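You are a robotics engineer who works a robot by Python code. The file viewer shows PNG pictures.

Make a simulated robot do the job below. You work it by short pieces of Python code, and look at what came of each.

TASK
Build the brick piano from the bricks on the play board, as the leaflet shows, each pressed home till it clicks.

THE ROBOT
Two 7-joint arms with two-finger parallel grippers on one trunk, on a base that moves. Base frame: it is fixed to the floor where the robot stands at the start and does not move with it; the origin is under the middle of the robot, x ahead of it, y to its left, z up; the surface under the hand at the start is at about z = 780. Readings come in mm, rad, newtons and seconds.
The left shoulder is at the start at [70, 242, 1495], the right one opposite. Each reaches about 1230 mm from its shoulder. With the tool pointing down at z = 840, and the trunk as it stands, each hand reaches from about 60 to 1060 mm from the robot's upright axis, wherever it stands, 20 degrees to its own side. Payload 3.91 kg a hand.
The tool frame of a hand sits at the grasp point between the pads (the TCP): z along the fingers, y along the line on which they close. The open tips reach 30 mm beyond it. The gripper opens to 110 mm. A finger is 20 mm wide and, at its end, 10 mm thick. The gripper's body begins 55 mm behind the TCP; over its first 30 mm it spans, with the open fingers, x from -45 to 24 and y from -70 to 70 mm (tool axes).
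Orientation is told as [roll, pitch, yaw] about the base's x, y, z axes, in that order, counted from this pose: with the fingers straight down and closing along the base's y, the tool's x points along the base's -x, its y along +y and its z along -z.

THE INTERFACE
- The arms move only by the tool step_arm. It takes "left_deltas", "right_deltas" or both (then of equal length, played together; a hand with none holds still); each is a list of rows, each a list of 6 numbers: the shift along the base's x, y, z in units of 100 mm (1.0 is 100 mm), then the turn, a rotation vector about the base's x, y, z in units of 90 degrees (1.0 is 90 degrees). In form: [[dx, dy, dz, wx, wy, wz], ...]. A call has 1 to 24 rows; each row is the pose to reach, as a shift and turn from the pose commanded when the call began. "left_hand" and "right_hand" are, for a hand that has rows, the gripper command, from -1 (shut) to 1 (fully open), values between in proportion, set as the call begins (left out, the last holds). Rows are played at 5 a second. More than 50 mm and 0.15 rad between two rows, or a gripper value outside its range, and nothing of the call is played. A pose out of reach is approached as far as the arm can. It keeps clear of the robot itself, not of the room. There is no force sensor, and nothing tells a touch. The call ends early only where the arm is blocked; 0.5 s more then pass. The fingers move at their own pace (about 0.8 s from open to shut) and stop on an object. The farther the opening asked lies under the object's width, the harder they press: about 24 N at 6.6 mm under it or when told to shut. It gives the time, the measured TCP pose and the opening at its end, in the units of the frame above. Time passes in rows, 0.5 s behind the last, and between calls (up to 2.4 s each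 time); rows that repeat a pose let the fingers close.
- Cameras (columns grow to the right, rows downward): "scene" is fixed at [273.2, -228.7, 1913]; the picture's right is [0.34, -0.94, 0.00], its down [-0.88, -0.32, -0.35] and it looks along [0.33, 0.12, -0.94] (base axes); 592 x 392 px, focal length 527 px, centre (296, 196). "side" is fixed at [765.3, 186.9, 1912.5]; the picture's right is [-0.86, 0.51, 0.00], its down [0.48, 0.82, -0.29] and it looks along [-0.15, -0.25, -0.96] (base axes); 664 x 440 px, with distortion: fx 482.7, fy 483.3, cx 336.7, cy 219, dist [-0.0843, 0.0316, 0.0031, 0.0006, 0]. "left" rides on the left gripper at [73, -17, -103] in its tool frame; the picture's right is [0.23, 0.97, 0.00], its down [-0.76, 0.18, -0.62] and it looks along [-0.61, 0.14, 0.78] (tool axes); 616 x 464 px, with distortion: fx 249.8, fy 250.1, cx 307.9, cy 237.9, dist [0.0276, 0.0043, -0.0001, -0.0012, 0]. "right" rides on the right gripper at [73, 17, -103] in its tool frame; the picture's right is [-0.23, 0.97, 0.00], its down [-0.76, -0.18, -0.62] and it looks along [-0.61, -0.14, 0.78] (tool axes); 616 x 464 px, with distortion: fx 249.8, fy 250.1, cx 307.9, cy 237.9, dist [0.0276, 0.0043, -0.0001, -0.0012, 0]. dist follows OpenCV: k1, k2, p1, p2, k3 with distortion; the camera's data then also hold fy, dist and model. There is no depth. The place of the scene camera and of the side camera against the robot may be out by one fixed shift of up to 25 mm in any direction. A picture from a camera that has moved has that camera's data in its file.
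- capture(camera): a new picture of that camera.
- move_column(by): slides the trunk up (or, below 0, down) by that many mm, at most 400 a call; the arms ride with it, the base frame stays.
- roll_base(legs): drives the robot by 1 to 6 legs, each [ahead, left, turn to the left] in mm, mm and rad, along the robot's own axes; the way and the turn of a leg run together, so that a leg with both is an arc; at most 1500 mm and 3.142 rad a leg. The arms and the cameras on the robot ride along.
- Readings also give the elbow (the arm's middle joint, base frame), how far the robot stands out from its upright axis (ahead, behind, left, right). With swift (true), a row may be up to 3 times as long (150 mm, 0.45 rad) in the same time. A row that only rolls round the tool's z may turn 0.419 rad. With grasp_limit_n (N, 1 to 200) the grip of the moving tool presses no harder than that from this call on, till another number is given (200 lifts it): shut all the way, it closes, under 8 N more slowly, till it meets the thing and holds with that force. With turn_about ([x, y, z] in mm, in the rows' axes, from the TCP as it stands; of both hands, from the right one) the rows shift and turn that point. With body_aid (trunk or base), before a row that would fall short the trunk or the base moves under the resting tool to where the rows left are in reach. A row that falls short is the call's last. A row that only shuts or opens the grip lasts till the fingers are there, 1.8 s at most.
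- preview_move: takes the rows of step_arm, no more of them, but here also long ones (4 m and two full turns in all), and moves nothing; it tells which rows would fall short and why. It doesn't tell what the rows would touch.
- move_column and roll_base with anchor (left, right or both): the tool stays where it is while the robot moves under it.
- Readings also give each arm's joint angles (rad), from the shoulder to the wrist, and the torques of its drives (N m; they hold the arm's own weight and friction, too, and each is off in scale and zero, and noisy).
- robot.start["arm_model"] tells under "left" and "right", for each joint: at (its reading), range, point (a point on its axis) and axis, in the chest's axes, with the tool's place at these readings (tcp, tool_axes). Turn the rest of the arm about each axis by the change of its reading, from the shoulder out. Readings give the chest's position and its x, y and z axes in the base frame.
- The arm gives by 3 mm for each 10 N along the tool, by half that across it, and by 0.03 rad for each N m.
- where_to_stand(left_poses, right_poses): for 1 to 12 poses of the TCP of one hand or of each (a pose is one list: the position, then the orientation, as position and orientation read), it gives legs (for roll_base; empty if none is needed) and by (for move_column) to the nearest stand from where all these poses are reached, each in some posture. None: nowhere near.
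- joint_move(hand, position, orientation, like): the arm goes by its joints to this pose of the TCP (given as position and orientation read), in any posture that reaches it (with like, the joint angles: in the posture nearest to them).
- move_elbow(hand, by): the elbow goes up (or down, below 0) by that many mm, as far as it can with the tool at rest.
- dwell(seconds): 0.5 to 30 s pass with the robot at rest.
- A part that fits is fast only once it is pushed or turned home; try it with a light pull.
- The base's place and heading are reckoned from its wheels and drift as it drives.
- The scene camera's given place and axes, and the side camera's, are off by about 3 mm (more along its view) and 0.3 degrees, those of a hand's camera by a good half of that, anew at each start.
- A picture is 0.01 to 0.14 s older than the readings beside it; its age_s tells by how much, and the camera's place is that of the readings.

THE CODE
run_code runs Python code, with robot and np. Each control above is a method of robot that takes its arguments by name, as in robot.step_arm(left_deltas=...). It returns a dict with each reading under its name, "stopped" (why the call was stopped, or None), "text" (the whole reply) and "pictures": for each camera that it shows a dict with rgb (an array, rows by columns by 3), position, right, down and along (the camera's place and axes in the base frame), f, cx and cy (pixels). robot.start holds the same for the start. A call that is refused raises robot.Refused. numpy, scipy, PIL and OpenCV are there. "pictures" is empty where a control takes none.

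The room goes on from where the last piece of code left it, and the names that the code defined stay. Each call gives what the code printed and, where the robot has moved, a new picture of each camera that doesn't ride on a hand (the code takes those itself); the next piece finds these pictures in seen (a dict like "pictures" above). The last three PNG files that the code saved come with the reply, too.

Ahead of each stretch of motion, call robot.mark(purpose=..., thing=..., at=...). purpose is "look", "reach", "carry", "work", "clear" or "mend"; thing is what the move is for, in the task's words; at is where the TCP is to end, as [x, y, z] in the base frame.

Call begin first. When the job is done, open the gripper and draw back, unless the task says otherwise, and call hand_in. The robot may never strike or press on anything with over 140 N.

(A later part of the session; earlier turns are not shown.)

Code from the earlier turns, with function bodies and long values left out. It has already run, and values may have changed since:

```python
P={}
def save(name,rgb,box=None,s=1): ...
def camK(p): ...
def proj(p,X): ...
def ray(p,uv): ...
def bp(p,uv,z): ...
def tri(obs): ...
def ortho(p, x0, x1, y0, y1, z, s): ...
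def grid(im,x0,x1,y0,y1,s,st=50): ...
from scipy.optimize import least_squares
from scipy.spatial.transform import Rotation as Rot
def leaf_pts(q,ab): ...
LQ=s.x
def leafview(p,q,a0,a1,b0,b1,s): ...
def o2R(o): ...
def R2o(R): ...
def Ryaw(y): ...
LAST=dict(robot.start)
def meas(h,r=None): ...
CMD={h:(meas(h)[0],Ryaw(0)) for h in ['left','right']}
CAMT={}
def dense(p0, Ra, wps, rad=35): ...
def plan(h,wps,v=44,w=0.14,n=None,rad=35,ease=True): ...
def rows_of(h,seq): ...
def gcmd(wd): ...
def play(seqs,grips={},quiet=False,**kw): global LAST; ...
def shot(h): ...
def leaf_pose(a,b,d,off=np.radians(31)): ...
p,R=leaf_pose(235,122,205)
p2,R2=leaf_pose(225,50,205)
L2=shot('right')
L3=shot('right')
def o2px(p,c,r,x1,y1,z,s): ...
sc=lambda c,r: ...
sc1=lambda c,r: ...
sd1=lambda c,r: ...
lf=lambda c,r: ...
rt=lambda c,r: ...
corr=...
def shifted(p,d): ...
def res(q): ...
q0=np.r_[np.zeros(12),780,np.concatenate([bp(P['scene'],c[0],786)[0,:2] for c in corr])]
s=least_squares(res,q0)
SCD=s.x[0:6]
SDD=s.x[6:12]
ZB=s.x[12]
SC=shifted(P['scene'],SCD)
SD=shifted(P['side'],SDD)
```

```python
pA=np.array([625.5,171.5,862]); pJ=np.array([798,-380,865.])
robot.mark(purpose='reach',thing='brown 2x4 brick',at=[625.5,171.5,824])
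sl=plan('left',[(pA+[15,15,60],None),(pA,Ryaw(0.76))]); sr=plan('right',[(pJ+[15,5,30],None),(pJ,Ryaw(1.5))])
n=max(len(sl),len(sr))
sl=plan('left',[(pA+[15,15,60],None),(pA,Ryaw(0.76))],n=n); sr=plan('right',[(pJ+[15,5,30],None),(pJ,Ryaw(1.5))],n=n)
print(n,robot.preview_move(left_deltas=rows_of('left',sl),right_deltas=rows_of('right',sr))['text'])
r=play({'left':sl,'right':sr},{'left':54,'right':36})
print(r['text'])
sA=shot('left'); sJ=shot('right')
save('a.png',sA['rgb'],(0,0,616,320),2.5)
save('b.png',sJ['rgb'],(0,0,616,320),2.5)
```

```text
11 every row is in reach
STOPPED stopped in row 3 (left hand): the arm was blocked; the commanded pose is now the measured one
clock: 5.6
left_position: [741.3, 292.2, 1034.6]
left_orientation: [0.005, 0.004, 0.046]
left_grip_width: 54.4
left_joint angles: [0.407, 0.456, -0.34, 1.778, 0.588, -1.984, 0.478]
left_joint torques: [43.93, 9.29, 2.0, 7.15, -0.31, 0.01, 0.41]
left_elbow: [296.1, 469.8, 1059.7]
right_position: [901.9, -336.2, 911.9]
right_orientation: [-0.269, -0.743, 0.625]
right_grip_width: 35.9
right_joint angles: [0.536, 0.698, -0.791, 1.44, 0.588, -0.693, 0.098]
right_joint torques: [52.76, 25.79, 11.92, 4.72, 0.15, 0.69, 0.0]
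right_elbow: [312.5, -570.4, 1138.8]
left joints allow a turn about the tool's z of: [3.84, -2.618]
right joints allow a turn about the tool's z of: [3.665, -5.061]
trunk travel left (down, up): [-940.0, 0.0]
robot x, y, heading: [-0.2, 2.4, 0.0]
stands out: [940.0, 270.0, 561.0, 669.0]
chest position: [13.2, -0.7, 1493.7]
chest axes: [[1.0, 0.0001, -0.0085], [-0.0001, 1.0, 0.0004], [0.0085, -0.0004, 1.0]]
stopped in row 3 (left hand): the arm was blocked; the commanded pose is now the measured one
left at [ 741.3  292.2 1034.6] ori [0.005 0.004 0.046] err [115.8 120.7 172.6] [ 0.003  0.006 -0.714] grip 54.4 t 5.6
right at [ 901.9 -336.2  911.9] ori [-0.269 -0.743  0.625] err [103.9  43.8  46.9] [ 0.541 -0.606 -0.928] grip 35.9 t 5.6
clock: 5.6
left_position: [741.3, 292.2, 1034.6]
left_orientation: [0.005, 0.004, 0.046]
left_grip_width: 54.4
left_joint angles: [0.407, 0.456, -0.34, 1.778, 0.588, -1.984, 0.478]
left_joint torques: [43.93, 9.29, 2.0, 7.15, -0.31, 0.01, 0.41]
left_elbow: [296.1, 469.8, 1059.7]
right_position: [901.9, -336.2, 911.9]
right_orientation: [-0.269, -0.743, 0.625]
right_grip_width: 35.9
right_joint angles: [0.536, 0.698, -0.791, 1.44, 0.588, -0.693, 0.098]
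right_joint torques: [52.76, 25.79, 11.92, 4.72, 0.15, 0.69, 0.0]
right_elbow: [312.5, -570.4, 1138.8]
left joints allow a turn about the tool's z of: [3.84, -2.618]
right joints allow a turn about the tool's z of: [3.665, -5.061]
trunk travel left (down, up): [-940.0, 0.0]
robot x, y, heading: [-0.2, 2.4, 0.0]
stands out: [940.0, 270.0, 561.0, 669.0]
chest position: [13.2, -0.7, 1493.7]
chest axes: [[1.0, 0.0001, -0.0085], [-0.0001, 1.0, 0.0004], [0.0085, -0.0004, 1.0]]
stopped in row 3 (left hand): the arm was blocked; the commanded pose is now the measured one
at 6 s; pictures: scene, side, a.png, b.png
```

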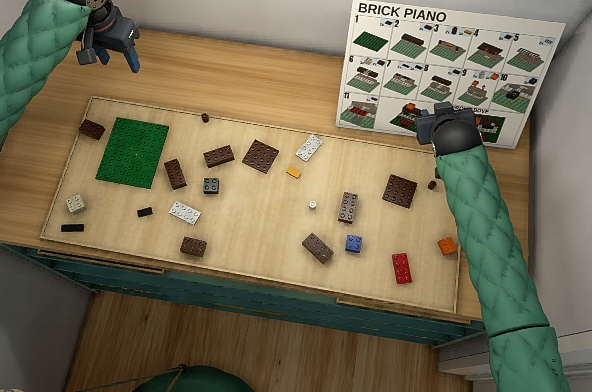

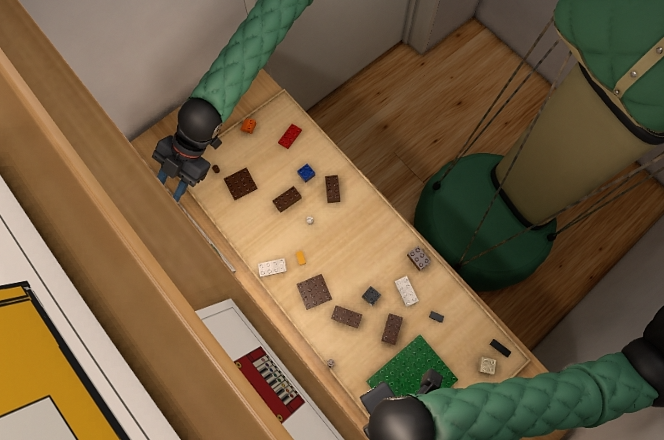

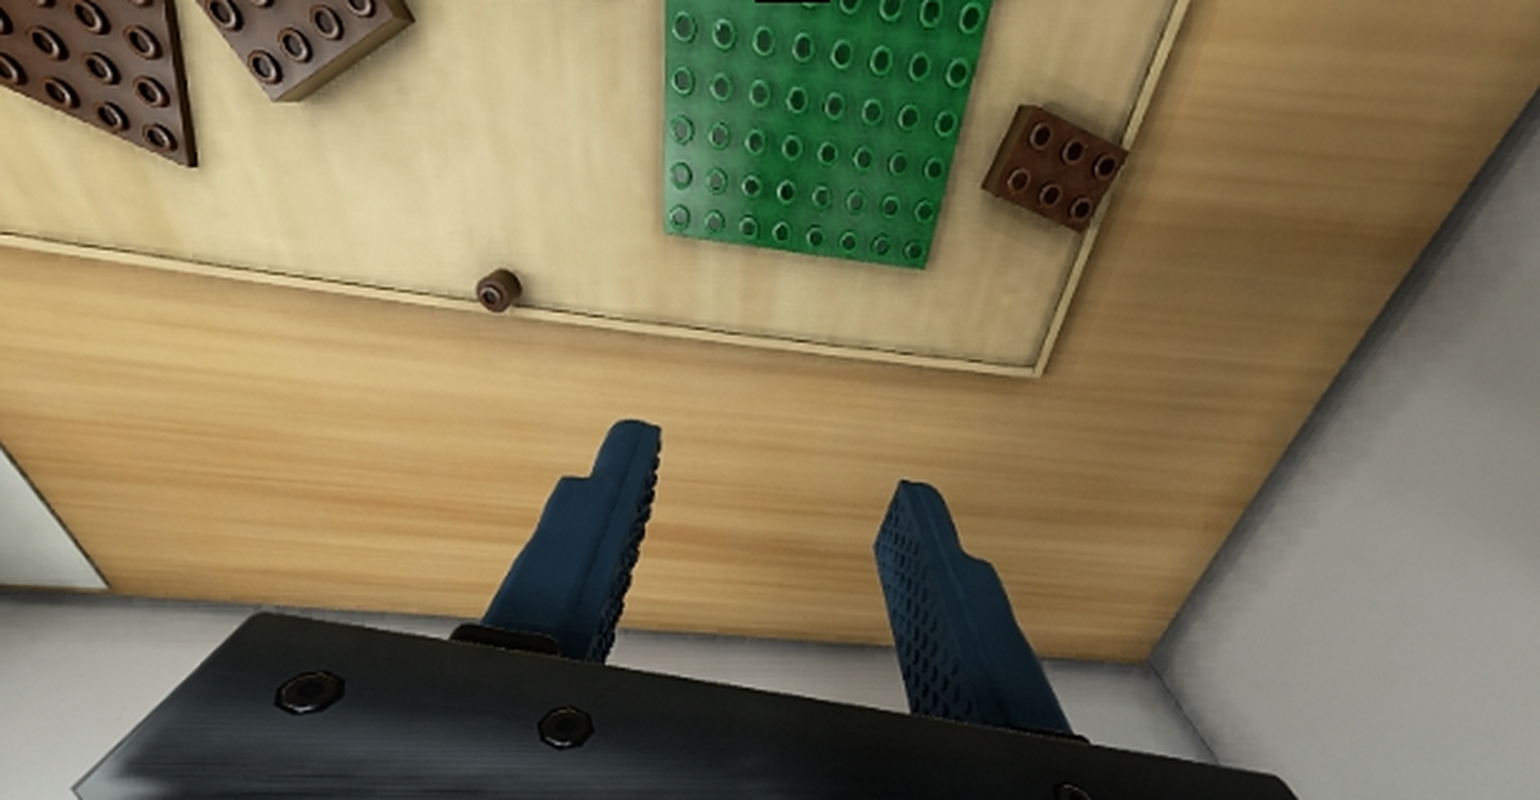

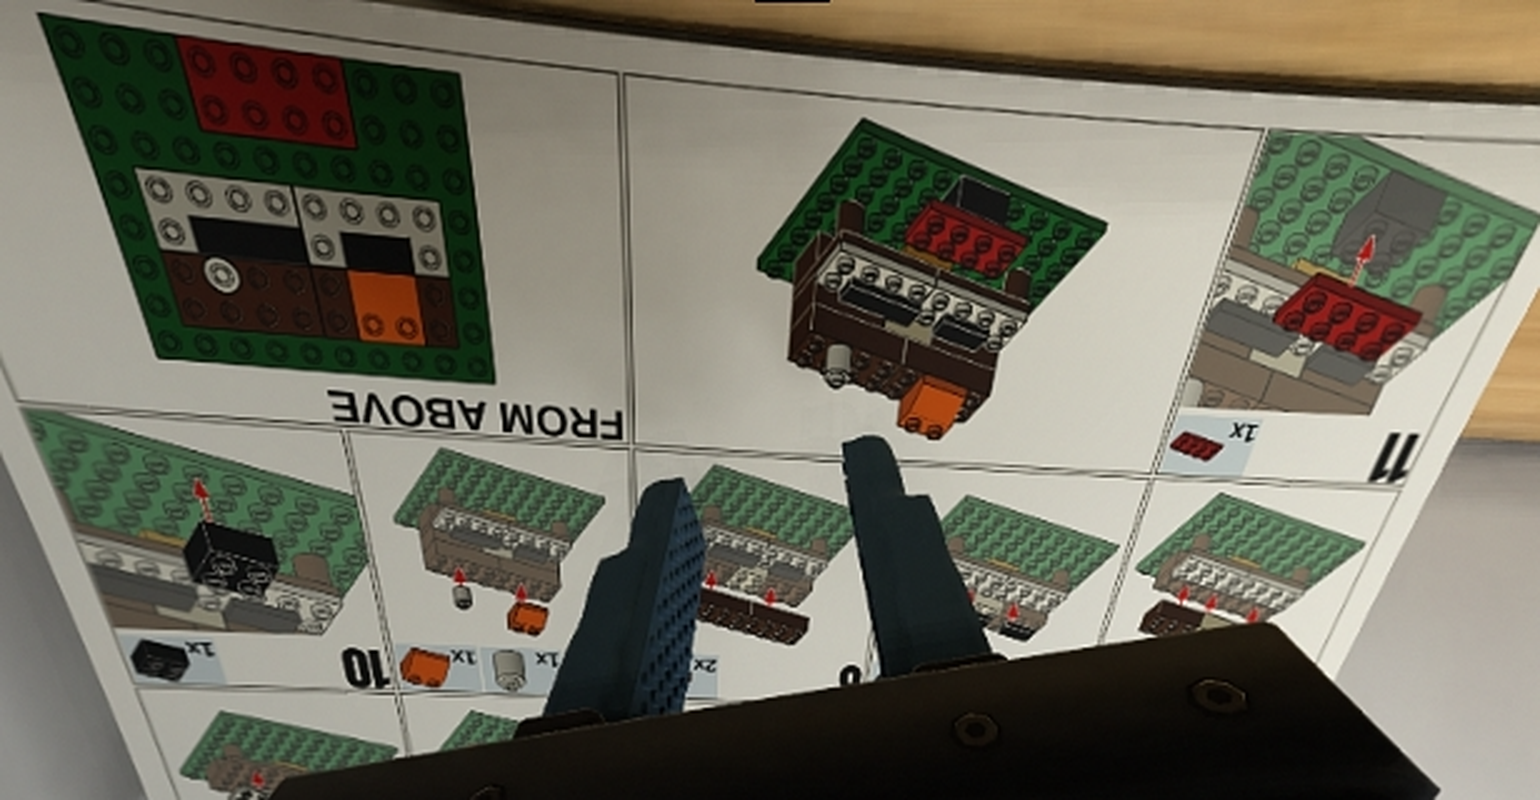

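```python
for h in CMD: CMD[h]=meas(h)
TH=0.158
U=np.array([np.cos(TH),np.sin(TH),0]); V=np.array([-np.sin(TH),np.cos(TH),0])
def uv(X): X=np.atleast_2d(X); return np.c_[X@U,X@V,X[:,2]].round(0)
print('left wall floor',uv(bp(SD,np.array([(1226,806),(1400,625),(1520,500)])/2.3,0)))
print('door floor',uv(bp(SD,np.array([(708,256),(925,98),(975,124),(1093,42),(1280,200)])/2.3,0)))
print('table right end',uv(bp(SD,np.array([(300,326),(577,130)])/2.3,778)))
print('left wall/table',uv(bp(P['left'],[(465,250),(530,150),(612,5)],778)))
print('right wall/table',uv(bp(P['right'],[(105,0),(200,140),(285,268)],778)))
print('scene floor',uv(bp(SC,[(97,293),(66,388),(437,348),(445,390)],0)))
print('table front',uv(bp(SC,[(0,243),(527,326),(528,165)],778)))
print('elbows',uv(np.array([LAST['left_elbow'],LAST['right_elbow'],robot.start['left_elbow'],robot.start['right_elbow']])))
save('a.png',seen['side']['rgb'],None,2.3); save('b.png',seen['scene']['rgb'],None,2.5)
```

```text
left wall floor [[ 166.  497.   -0.]
 [-303.  483.    0.]
 [-663.  475.   -0.]]
door floor [[ 199. -867.    0.]
 [-376. -876.    0.]
 [-413. -765.    0.]
 [-753. -761.    0.]
 [-778. -248.    0.]]
table right end [[ 856. -719.  778.]
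 [ 457. -728.  778.]]
left wall/table [[1018.  506.  778.]
 [ 824.  509.  778.]
 [ 677.  494.  778.]]
right wall/table [[ 459. -727.  778.]
 [ 621. -726.  778.]
 [ 920. -725.  778.]]
scene floor [[ 434.  477.    0.]
 [ 107.  480.    0.]
 [ 470. -741.    0.]
 [ 338. -781.    0.]]
table front [[ 422.  411.  778.]
 [ 457. -731.  778.]
 [ 826. -720.  778.]]
elbows [[ 366.  417. 1060.]
 [ 219. -612. 1139.]
 [ 371.  402. 1053.]
 [ 157. -712. 1240.]]
at 6 s; pictures: a.png, b.png
```

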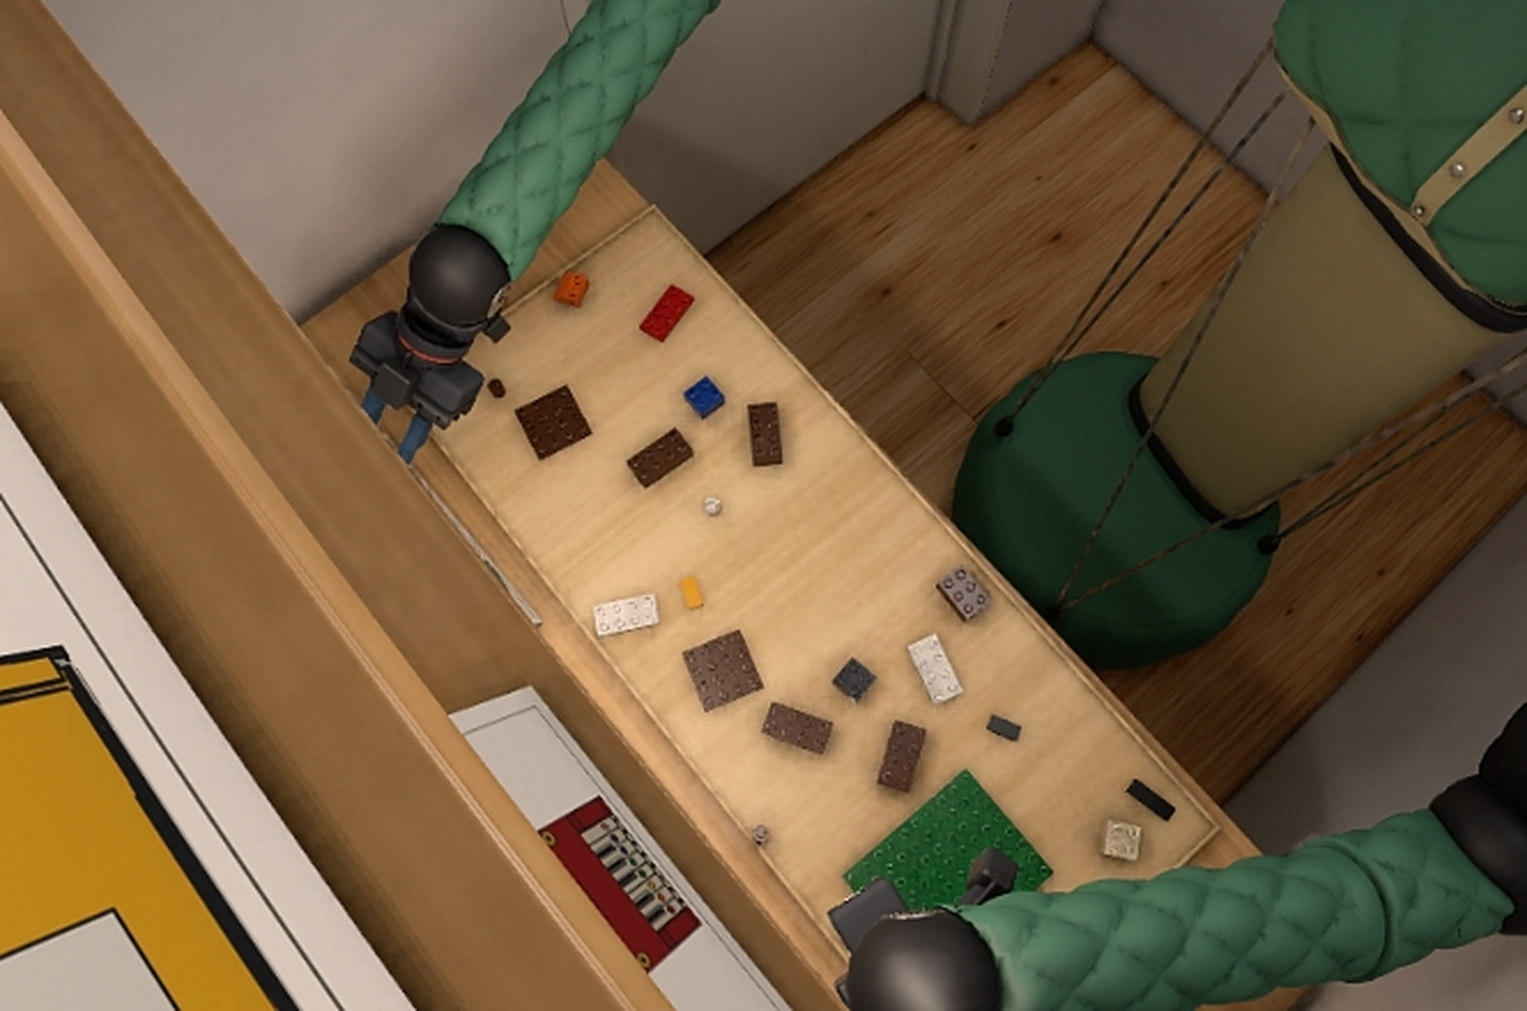

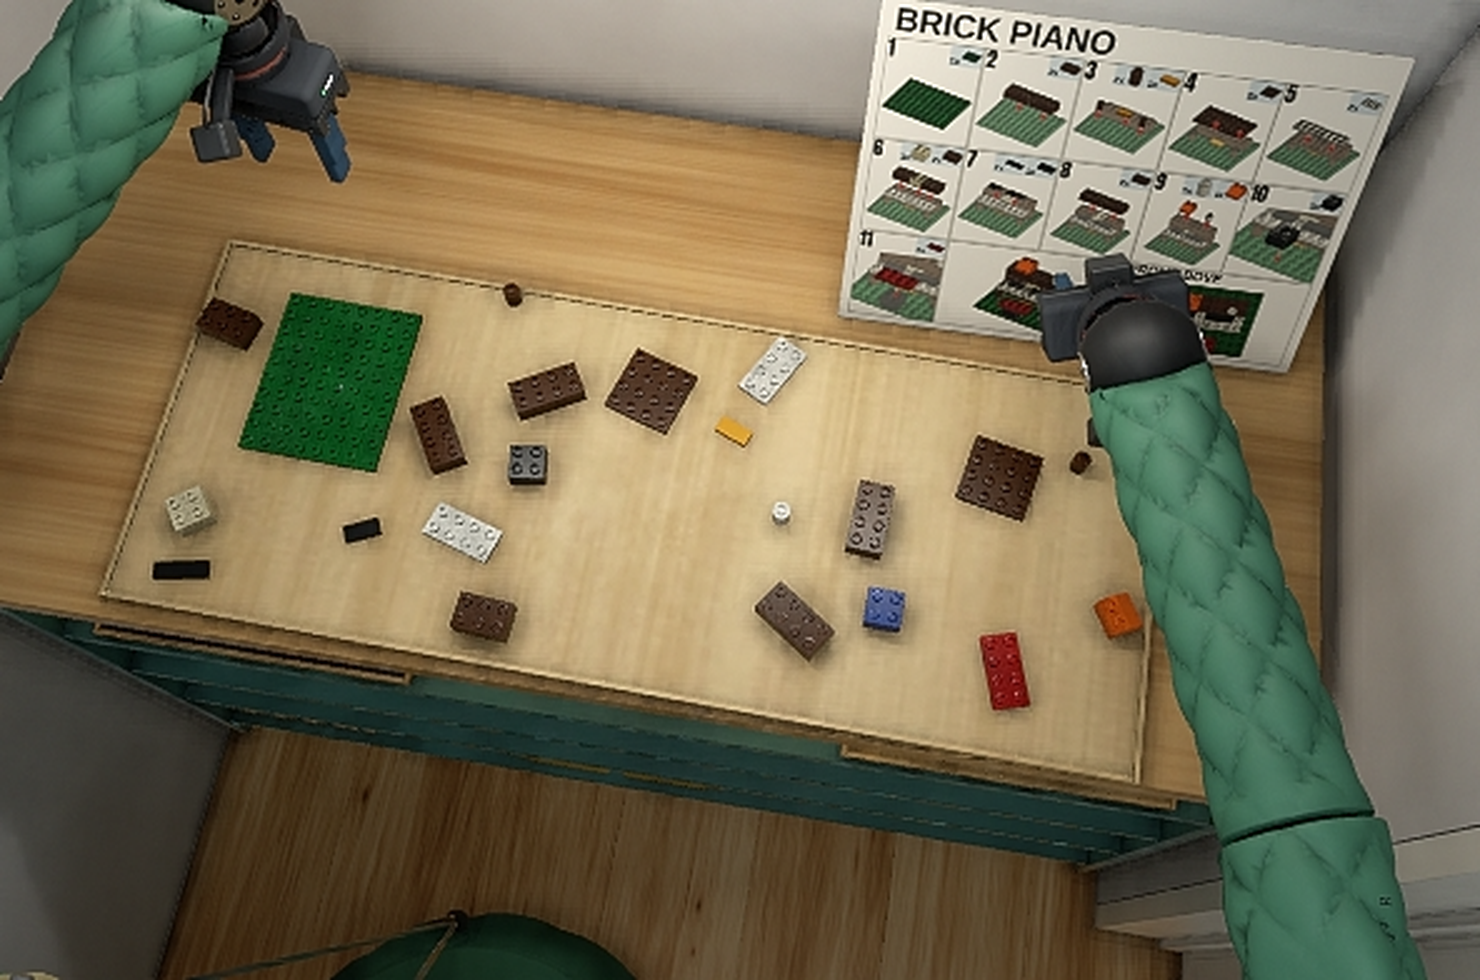

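```python
AM=robot.start['arm_model']
def fk(h,q,cp=None,ca=None):
    m=AM[h]; R=np.eye(3); t=np.zeros(3); pts=[]
    for i in range(7):
        a=np.array(m['axis'][i]); a=a/np.linalg.norm(a); p=np.array(m['point'][i])
        pts.append(R@p+t)
        Ri=Rot.from_rotvec(a*(q[i]-m['at'][i])).as_matrix()
        t=t+R@(p-Ri@p); R=R@Ri
    tcp=R@np.array(m['tcp'])+t; Rt=R@np.array(m['tool_axes']).T
    cp=np.array(LAST['chest position']) if cp is None else cp; ca=np.array(LAST['chest axes']).T if ca is None else ca
    return cp+ca@tcp,ca@Rt,cp+np.array(pts)@ca.T
def swivel(h,pts):
    S,E,W=pts[1],pts[3],pts[5]; n=(W-S)/np.linalg.norm(W-S); d=np.array([0,0,-1.]); d-=n*(d@n); d/=np.linalg.norm(d)
    o=np.cross(n,d)*(1 if h=='left' else -1); e=E-S
    return np.arctan2(e@o,e@d)
for h in ('left','right'):
  for r in (robot.start,LAST):
    p,R,pts=fk(h,r[h+'_joint angles']); print(h,p.round(),r[h+'_position'],pts[3].round(),r[h+'_elbow'],np.degrees(swivel(h,pts)).round())
print(np.degrees(swivel('right',fk('right',[0.714,0.628,-0.742,1.379,0.637,-0.817,0.094])[2])))
def ik(h,p,R,sw,q0,cp=None):
    def f(q):
        a,b,pts=fk(h,q,cp); return np.r_[(a-p)/100,Rot.from_matrix(b@R.T).as_rotvec(),swivel(h,pts)-sw]
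    s=least_squares(f,q0); return s.x,fk(h,s.x,cp)[2],np.abs(s.fun).max()
for sh in (150,200):
  cp=np.array(LAST['chest position'])-V*sh
  for nm,p,y in [('base',(645,300,830),.16),('base90',(645,300,870),1.73),('E',(664,398,830),1.5),('tile',(435,325,820),0.3),('F',(484,65,830),1.7),('J',(798,-380,825),1.5),('or',(668,-445,825),0.8),('red',(590,-367,820),.4)]:
    out=[]
    for sw in (20,35,50):
        q,pts,e=ik('left',np.array(p,float),Ryaw(y),np.radians(sw),np.array([.3,.4,-.3,1.6,.4,-1.6,.4+y]),cp); out.append((uv(pts[3])[0].tolist(),round(e,3)))
        if sw==35: qq=q.round(2)
    print(sh,nm,out,qq)
```

```text
left [ 742.  308. 1051.] [749.8, 303.2, 1045.5] [ 302.  459. 1053.] [302.8, 455.4, 1053.1] 31.0
left [ 733.  294. 1040.] [741.3, 292.2, 1034.6] [ 297.  471. 1057.] [296.1, 469.8, 1059.7] 33.0
right [ 710. -443. 1079.] [716.8, -445.6, 1069.4] [ 267. -677. 1240.] [267.4, -678.5, 1239.6] 69.0
right [ 896. -336.  920.] [901.9, -336.2, 911.9] [ 314. -568. 1138.] [312.5, -570.4, 1138.8] 63.0
56.123835055474096
150 base [([186.0, 221.0, 976.0], np.float64(0.0)), ([197.0, 308.0, 1010.0], np.float64(0.0)), ([222.0, 383.0, 1059.0], np.float64(0.0))] [ 0.03  0.46 -0.07  1.67  0.46 -1.66  0.26]
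150 base90 [([191.0, 226.0, 979.0], np.float64(0.0)), ([200.0, 316.0, 1015.0], np.float64(0.0)), ([225.0, 394.0, 1067.0], np.float64(0.0))] [ 0.04  0.48 -0.05  1.73  0.49 -1.73  1.85]
150 E [([221.0, 239.0, 988.0], np.float64(0.0)), ([219.0, 320.0, 1021.0], np.float64(0.0)), ([231.0, 392.0, 1068.0], np.float64(0.0))] [ 0.07  0.49  0.05  1.54  0.48 -1.64  1.44]
150 tile [([-13.0, 179.0, 975.0], np.float64(0.0)), ([-19.0, 282.0, 1007.0], np.float64(0.0)), ([-2.0, 377.0, 1055.0], np.float64(0.0))] [-0.38  0.32  0.23  1.98  0.38 -1.64  0.23]
150 F [([58.0, 240.0, 979.0], np.float64(0.0)), ([119.0, 326.0, 1011.0], np.float64(0.0)), ([193.0, 391.0, 1058.0], np.float64(0.0))] [-0.13  0.5  -0.47  2.03  0.37 -1.66  2.31]
150 J [([414.0, -119.0, 1093.0], np.float64(0.0)), ([451.0, -96.0, 1112.0], np.float64(0.0)), ([487.0, -81.0, 1140.0], np.float64(0.0))] [ 0.73 -0.16 -1.02  0.87  0.53 -1.44  2.35]
150 or [([355.0, -104.0, 1047.0], np.float64(0.0)), ([409.0, -81.0, 1072.0], np.float64(0.0)), ([459.0, -70.0, 1109.0], np.float64(0.0))] [ 0.62 -0.14 -1.17  1.11  0.51 -1.52  1.88]
150 red [([309.0, -4.0, 998.0], np.float64(0.0)), ([380.0, 24.0, 1028.0], np.float64(0.0)), ([447.0, 35.0, 1073.0], np.float64(0.0))] [ 0.51  0.04 -1.19  1.43  0.49 -1.6   1.55]
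200 base [([186.0, 178.0, 978.0], np.float64(0.0)), ([189.0, 264.0, 1012.0], np.float64(0.0)), ([207.0, 341.0, 1061.0], np.float64(0.0))] [ 0.01  0.47  0.02  1.64  0.47 -1.65  0.18]
200 base90 [([190.0, 184.0, 981.0], np.float64(0.0)), ([192.0, 273.0, 1017.0], np.float64(0.0)), ([209.0, 351.0, 1069.0], np.float64(0.0))] [ 0.01  0.49  0.03  1.71  0.49 -1.72  1.76]
200 E [([226.0, 201.0, 993.0], np.float64(0.0)), ([218.0, 279.0, 1025.0], np.float64(0.0)), ([224.0, 350.0, 1072.0], np.float64(0.0))] [ 0.07  0.5   0.12  1.49  0.49 -1.63  1.36]
200 tile [([-2.0, 126.0, 972.0], np.float64(0.0)), ([-19.0, 226.0, 1005.0], np.float64(0.0)), ([-13.0, 320.0, 1053.0], np.float64(0.0))] [-0.38  0.3   0.33  1.94  0.39 -1.65  0.12]
200 F [([29.0, 184.0, 980.0], np.float64(0.0)), ([79.0, 277.0, 1012.0], np.float64(0.0)), ([146.0, 351.0, 1059.0], np.float64(0.0))] [-0.21  0.48 -0.33  2.04  0.37 -1.66  2.18]
200 J [([403.0, -124.0, 1066.0], np.float64(0.0)), ([446.0, -94.0, 1088.0], np.float64(0.0)), ([488.0, -74.0, 1122.0], np.float64(0.0))] [ 0.68 -0.07 -0.99  1.01  0.52 -1.49  2.34]
200 or [([345.0, -108.0, 1026.0], np.float64(0.0)), ([405.0, -81.0, 1054.0], np.float64(0.0)), ([462.0, -67.0, 1094.0], np.float64(0.0))] [ 0.58 -0.05 -1.14  1.24  0.5  -1.56  1.87]
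200 red [([294.0, -12.0, 986.0], np.float64(0.0)), ([368.0, 20.0, 1018.0], np.float64(0.0)), ([440.0, 35.0, 1065.0], np.float64(0.0))] [ 0.47  0.12 -1.16  1.53  0.48 -1.62  1.53]
at 6 s; pictures: none, as the robot has not moved
```

```python
pp=np.array([380,-300,960.]); Rp=Ryaw(0.0)
qp,pts,e=ik('right',pp,Rp,np.radians(22),np.array([-.3,.3,0,2.0,.3,-1.7,0.])); print(qp.round(2),e,pts.round())
q0=np.array(LAST['right_joint angles'])
for t in np.linspace(0,1,9):
    p,R,pts=fk('right',q0+(qp-q0)*t); print(round(t,2),'tip',uv(p+30*R[:,2])[0],'cam',uv(p+R@CAMT['right'][0])[0],'elbow',uv(pts[3])[0])
print('after shift elbow',uv(pts[3]+[0,-230,0]),'hand',uv(p+[0,-230,0]))
```

```text
[-0.38  0.27  0.    2.36  0.28 -1.95  0.2 ] 3.902869138983078e-12 [[  71. -154. 1495.]
 [  71. -241. 1495.]
 [  13. -285. 1350.]
 [ -89. -387.  998.]
 [  71. -364. 1024.]
 [ 380. -300. 1150.]
 [ 380. -300. 1095.]]
0.0 tip [ 853. -471.  899.] cam [ 706. -488.  941.] elbow [ 220. -611. 1138.]
0.12 tip [ 804. -412.  880.] cam [ 662. -430.  936.] elbow [ 190. -585. 1099.]
0.25 tip [ 750. -369.  871.] cam [ 613. -386.  939.] elbow [ 154. -557. 1065.]
0.38 tip [ 692. -341.  870.] cam [ 561. -356.  950.] elbow [ 112. -528. 1037.]
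0.5 tip [ 629. -327.  873.] cam [ 507. -336.  965.] elbow [  65. -497. 1014.]
0.62 tip [ 563. -324.  881.] cam [ 449. -327.  985.] elbow [  15. -466.  998.]
0.75 tip [ 490. -331.  893.] cam [ 388. -325. 1007.] elbow [ -39. -434.  990.]
0.88 tip [ 412. -343.  909.] cam [ 325. -327. 1034.] elbow [ -93. -401.  990.]
1.0 tip [ 328. -356.  930.] cam [ 259. -330. 1065.] elbow [-149. -368.  998.]
after shift elbow [[-185. -595.  998.]] hand [[ 292. -583.  960.]]
at 6 s; pictures: none, as the robot has not moved
```

```python
pp=np.array([390,-300,930.])
qp,pts,e=ik('right',pp,Rp,np.radians(22),qp); print(qp.round(2))
robot.mark(purpose='clear',thing='leaflet',at=[float(v) for v in pp])
r=robot.joint_move(hand='right',position=[float(v) for v in pp],orientation=[0,0,0],like=[float(v) for v in qp]); LAST=r
print(r['text'])
el=np.array(r['right_elbow'])+[0,-230,0]; print('right elbow after the step',uv(el))
if not r['stopped'] and uv(el)[0,1]>-680:
    robot.mark(purpose='mend',thing='room for the left elbow, off the side wall',at=[741,62,1035])
    r=robot.roll_base(legs=[[0,-230,0]]); LAST=r; print(r['text'])
for h in CMD: CMD[h]=meas(h)
```

```text
[-0.38  0.27 -0.01  2.3   0.26 -1.89  0.2 ]
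clock: 10.0
left_position: [741.2, 292.6, 1034.6]
left_orientation: [0.005, 0.004, 0.046]
left_grip_width: 54.4
left_joint angles: [0.412, 0.454, -0.342, 1.768, 0.586, -1.983, 0.475]
left_joint torques: [42.06, 8.48, 1.96, 6.46, -0.4, -0.06, 0.38]
left_elbow: [299.6, 468.6, 1059.0]
right_position: [390.3, -299.7, 930.7]
right_orientation: [0.004, 0.0, 0.002]
right_grip_width: 35.9
right_joint angles: [-0.387, 0.279, -0.016, 2.309, 0.269, -1.887, 0.206]
right_joint torques: [3.99, 12.26, 2.54, 9.49, 0.14, -0.33, 0.16]
right_elbow: [-91.7, -389.2, 997.3]
trunk travel left (down, up): [-940.0, 0.0]
robot x, y, heading: [-0.2, 2.4, 0.0]
stands out: [805.0, 270.0, 560.0, 468.0]
chest position: [8.0, 0.8, 1493.5]
chest axes: [[1.0, -0.0001, -0.0052], [0.0001, 1.0, -0.0004], [0.0052, 0.0004, 1.0]]
right elbow after the step [[-188. -597.  997.]]
clock: 12.4
left_position: [740.4, 58.0, 1034.7]
left_orientation: [0.005, 0.004, 0.046]
left_grip_width: 54.4
left_joint angles: [0.412, 0.454, -0.342, 1.768, 0.586, -1.983, 0.475]
left_joint torques: [42.8, 7.54, 2.18, 6.63, -0.29, -0.06, 0.52]
left_elbow: [298.6, 235.0, 1057.2]
right_position: [389.9, -534.3, 929.2]
right_orientation: [0.004, 0.0, 0.002]
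right_grip_width: 35.9
right_joint angles: [-0.389, 0.281, -0.014, 2.309, 0.271, -1.885, 0.204]
right_joint torques: [2.38, 11.18, 2.17, 9.98, 0.21, -0.08, 0.13]
right_elbow: [-90.8, -623.7, 999.8]
trunk travel left (down, up): [-939.0, 1.0]
robot x, y, heading: [-0.7, -232.0, -0.003]
stands out: [805.0, 270.0, 560.0, 469.0]
chest position: [6.1, -233.4, 1493.6]
chest axes: [[1.0, -0.0009, -0.0051], [0.0009, 1.0, 0.0004], [0.0051, -0.0004, 1.0]]
at 12 s; pictures: scene, side
```

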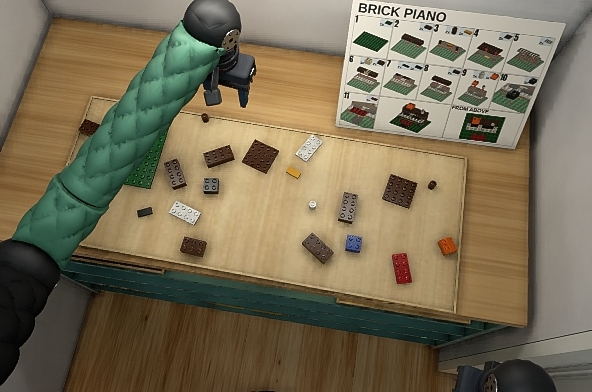

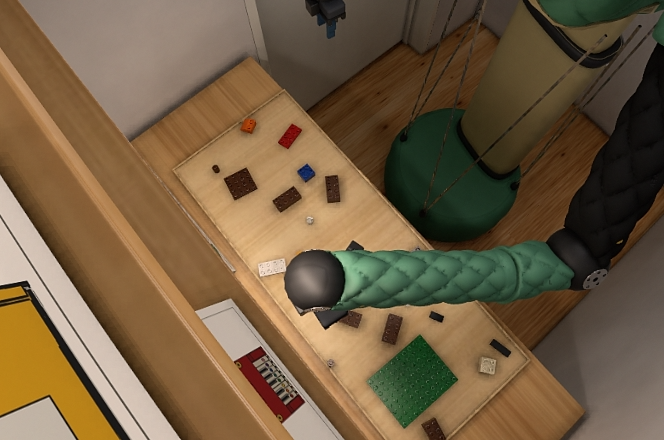

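```python
def play(seqs,grips={},quiet=False,**kw):
    global LAST
    n=max(len(s) for s in seqs.values()); seqs={h:list(s)+[s[-1]]*(n-len(s)) for h,s in seqs.items()}
    k=int(np.ceil(n/24)); per=int(np.ceil(n/k))
    for i in range(0,n,per):
        a=dict(kw)
        for h,s in seqs.items():
            a[h+'_deltas']=rows_of(h,s[i:i+per])
            if h in grips and i==0: a[h+'_hand']=gcmd(grips[h])
        r=robot.step_arm(**a); LAST=r
        for h,s in seqs.items(): CMD[h]=s[i:i+per][-1]
        if r['stopped']:
            print('STOPPED',r['stopped']); print(r['text'])
            for h in seqs: CMD[h]=meas(h)
            break
    if not quiet:
        for h in seqs:
            p,R=meas(h); print(h,'at',p.round(1),'ori',np.round(r[h+'_orientation'],3),'err',(p-CMD[h][0]).round(1),np.round(Rot.from_matrix(R@CMD[h][1].T).as_rotvec(),3),'grip',r[h+'_grip_width'],'t',r['clock'],'elbow',uv(np.array(r[h+'_elbow']))[0],'q',r[h+'_joint angles'],'tq',r[h+'_joint torques'])
    return r
def go(wps,grip=None,hold=0,quiet=False,kw={},**k):
    s=plan('left',wps,**k); s=s+[s[-1]]*hold
    return play({'left':s},{} if grip is None else {'left':grip},quiet,**kw)
def mark(pu,th,at): robot.mark(purpose=pu,thing=th,at=[round(float(v),1) for v in at])
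s0=shot('left')
mark('reach','brown 2x4 brick',[625.5,171.5,824])
r=go([(pA+[12,-12,50],None),(pA,Ryaw(0.76))])
sA=shot('left')
save('a.png',sA['rgb'],(0,0,616,320),2.5)
save('b.png',sA['rgb'],(230,110,400,260),8)
```

```text
left at [623.3 170.9 863.9] ori [-0.001  0.001  0.763] err [-2.2 -0.6  1.9] [-0.001  0.     0.003] grip 54.4 t 15.0 elbow [ 181.  278. 1045.] q [0.07, 0.592, -0.246, 1.758, 0.592, -1.655, 1.07] tq [26.62, 15.05, 2.52, 6.82, -0.29, 0.01, 0.49]
at 15 s; pictures: scene, side, a.png, b.png
```

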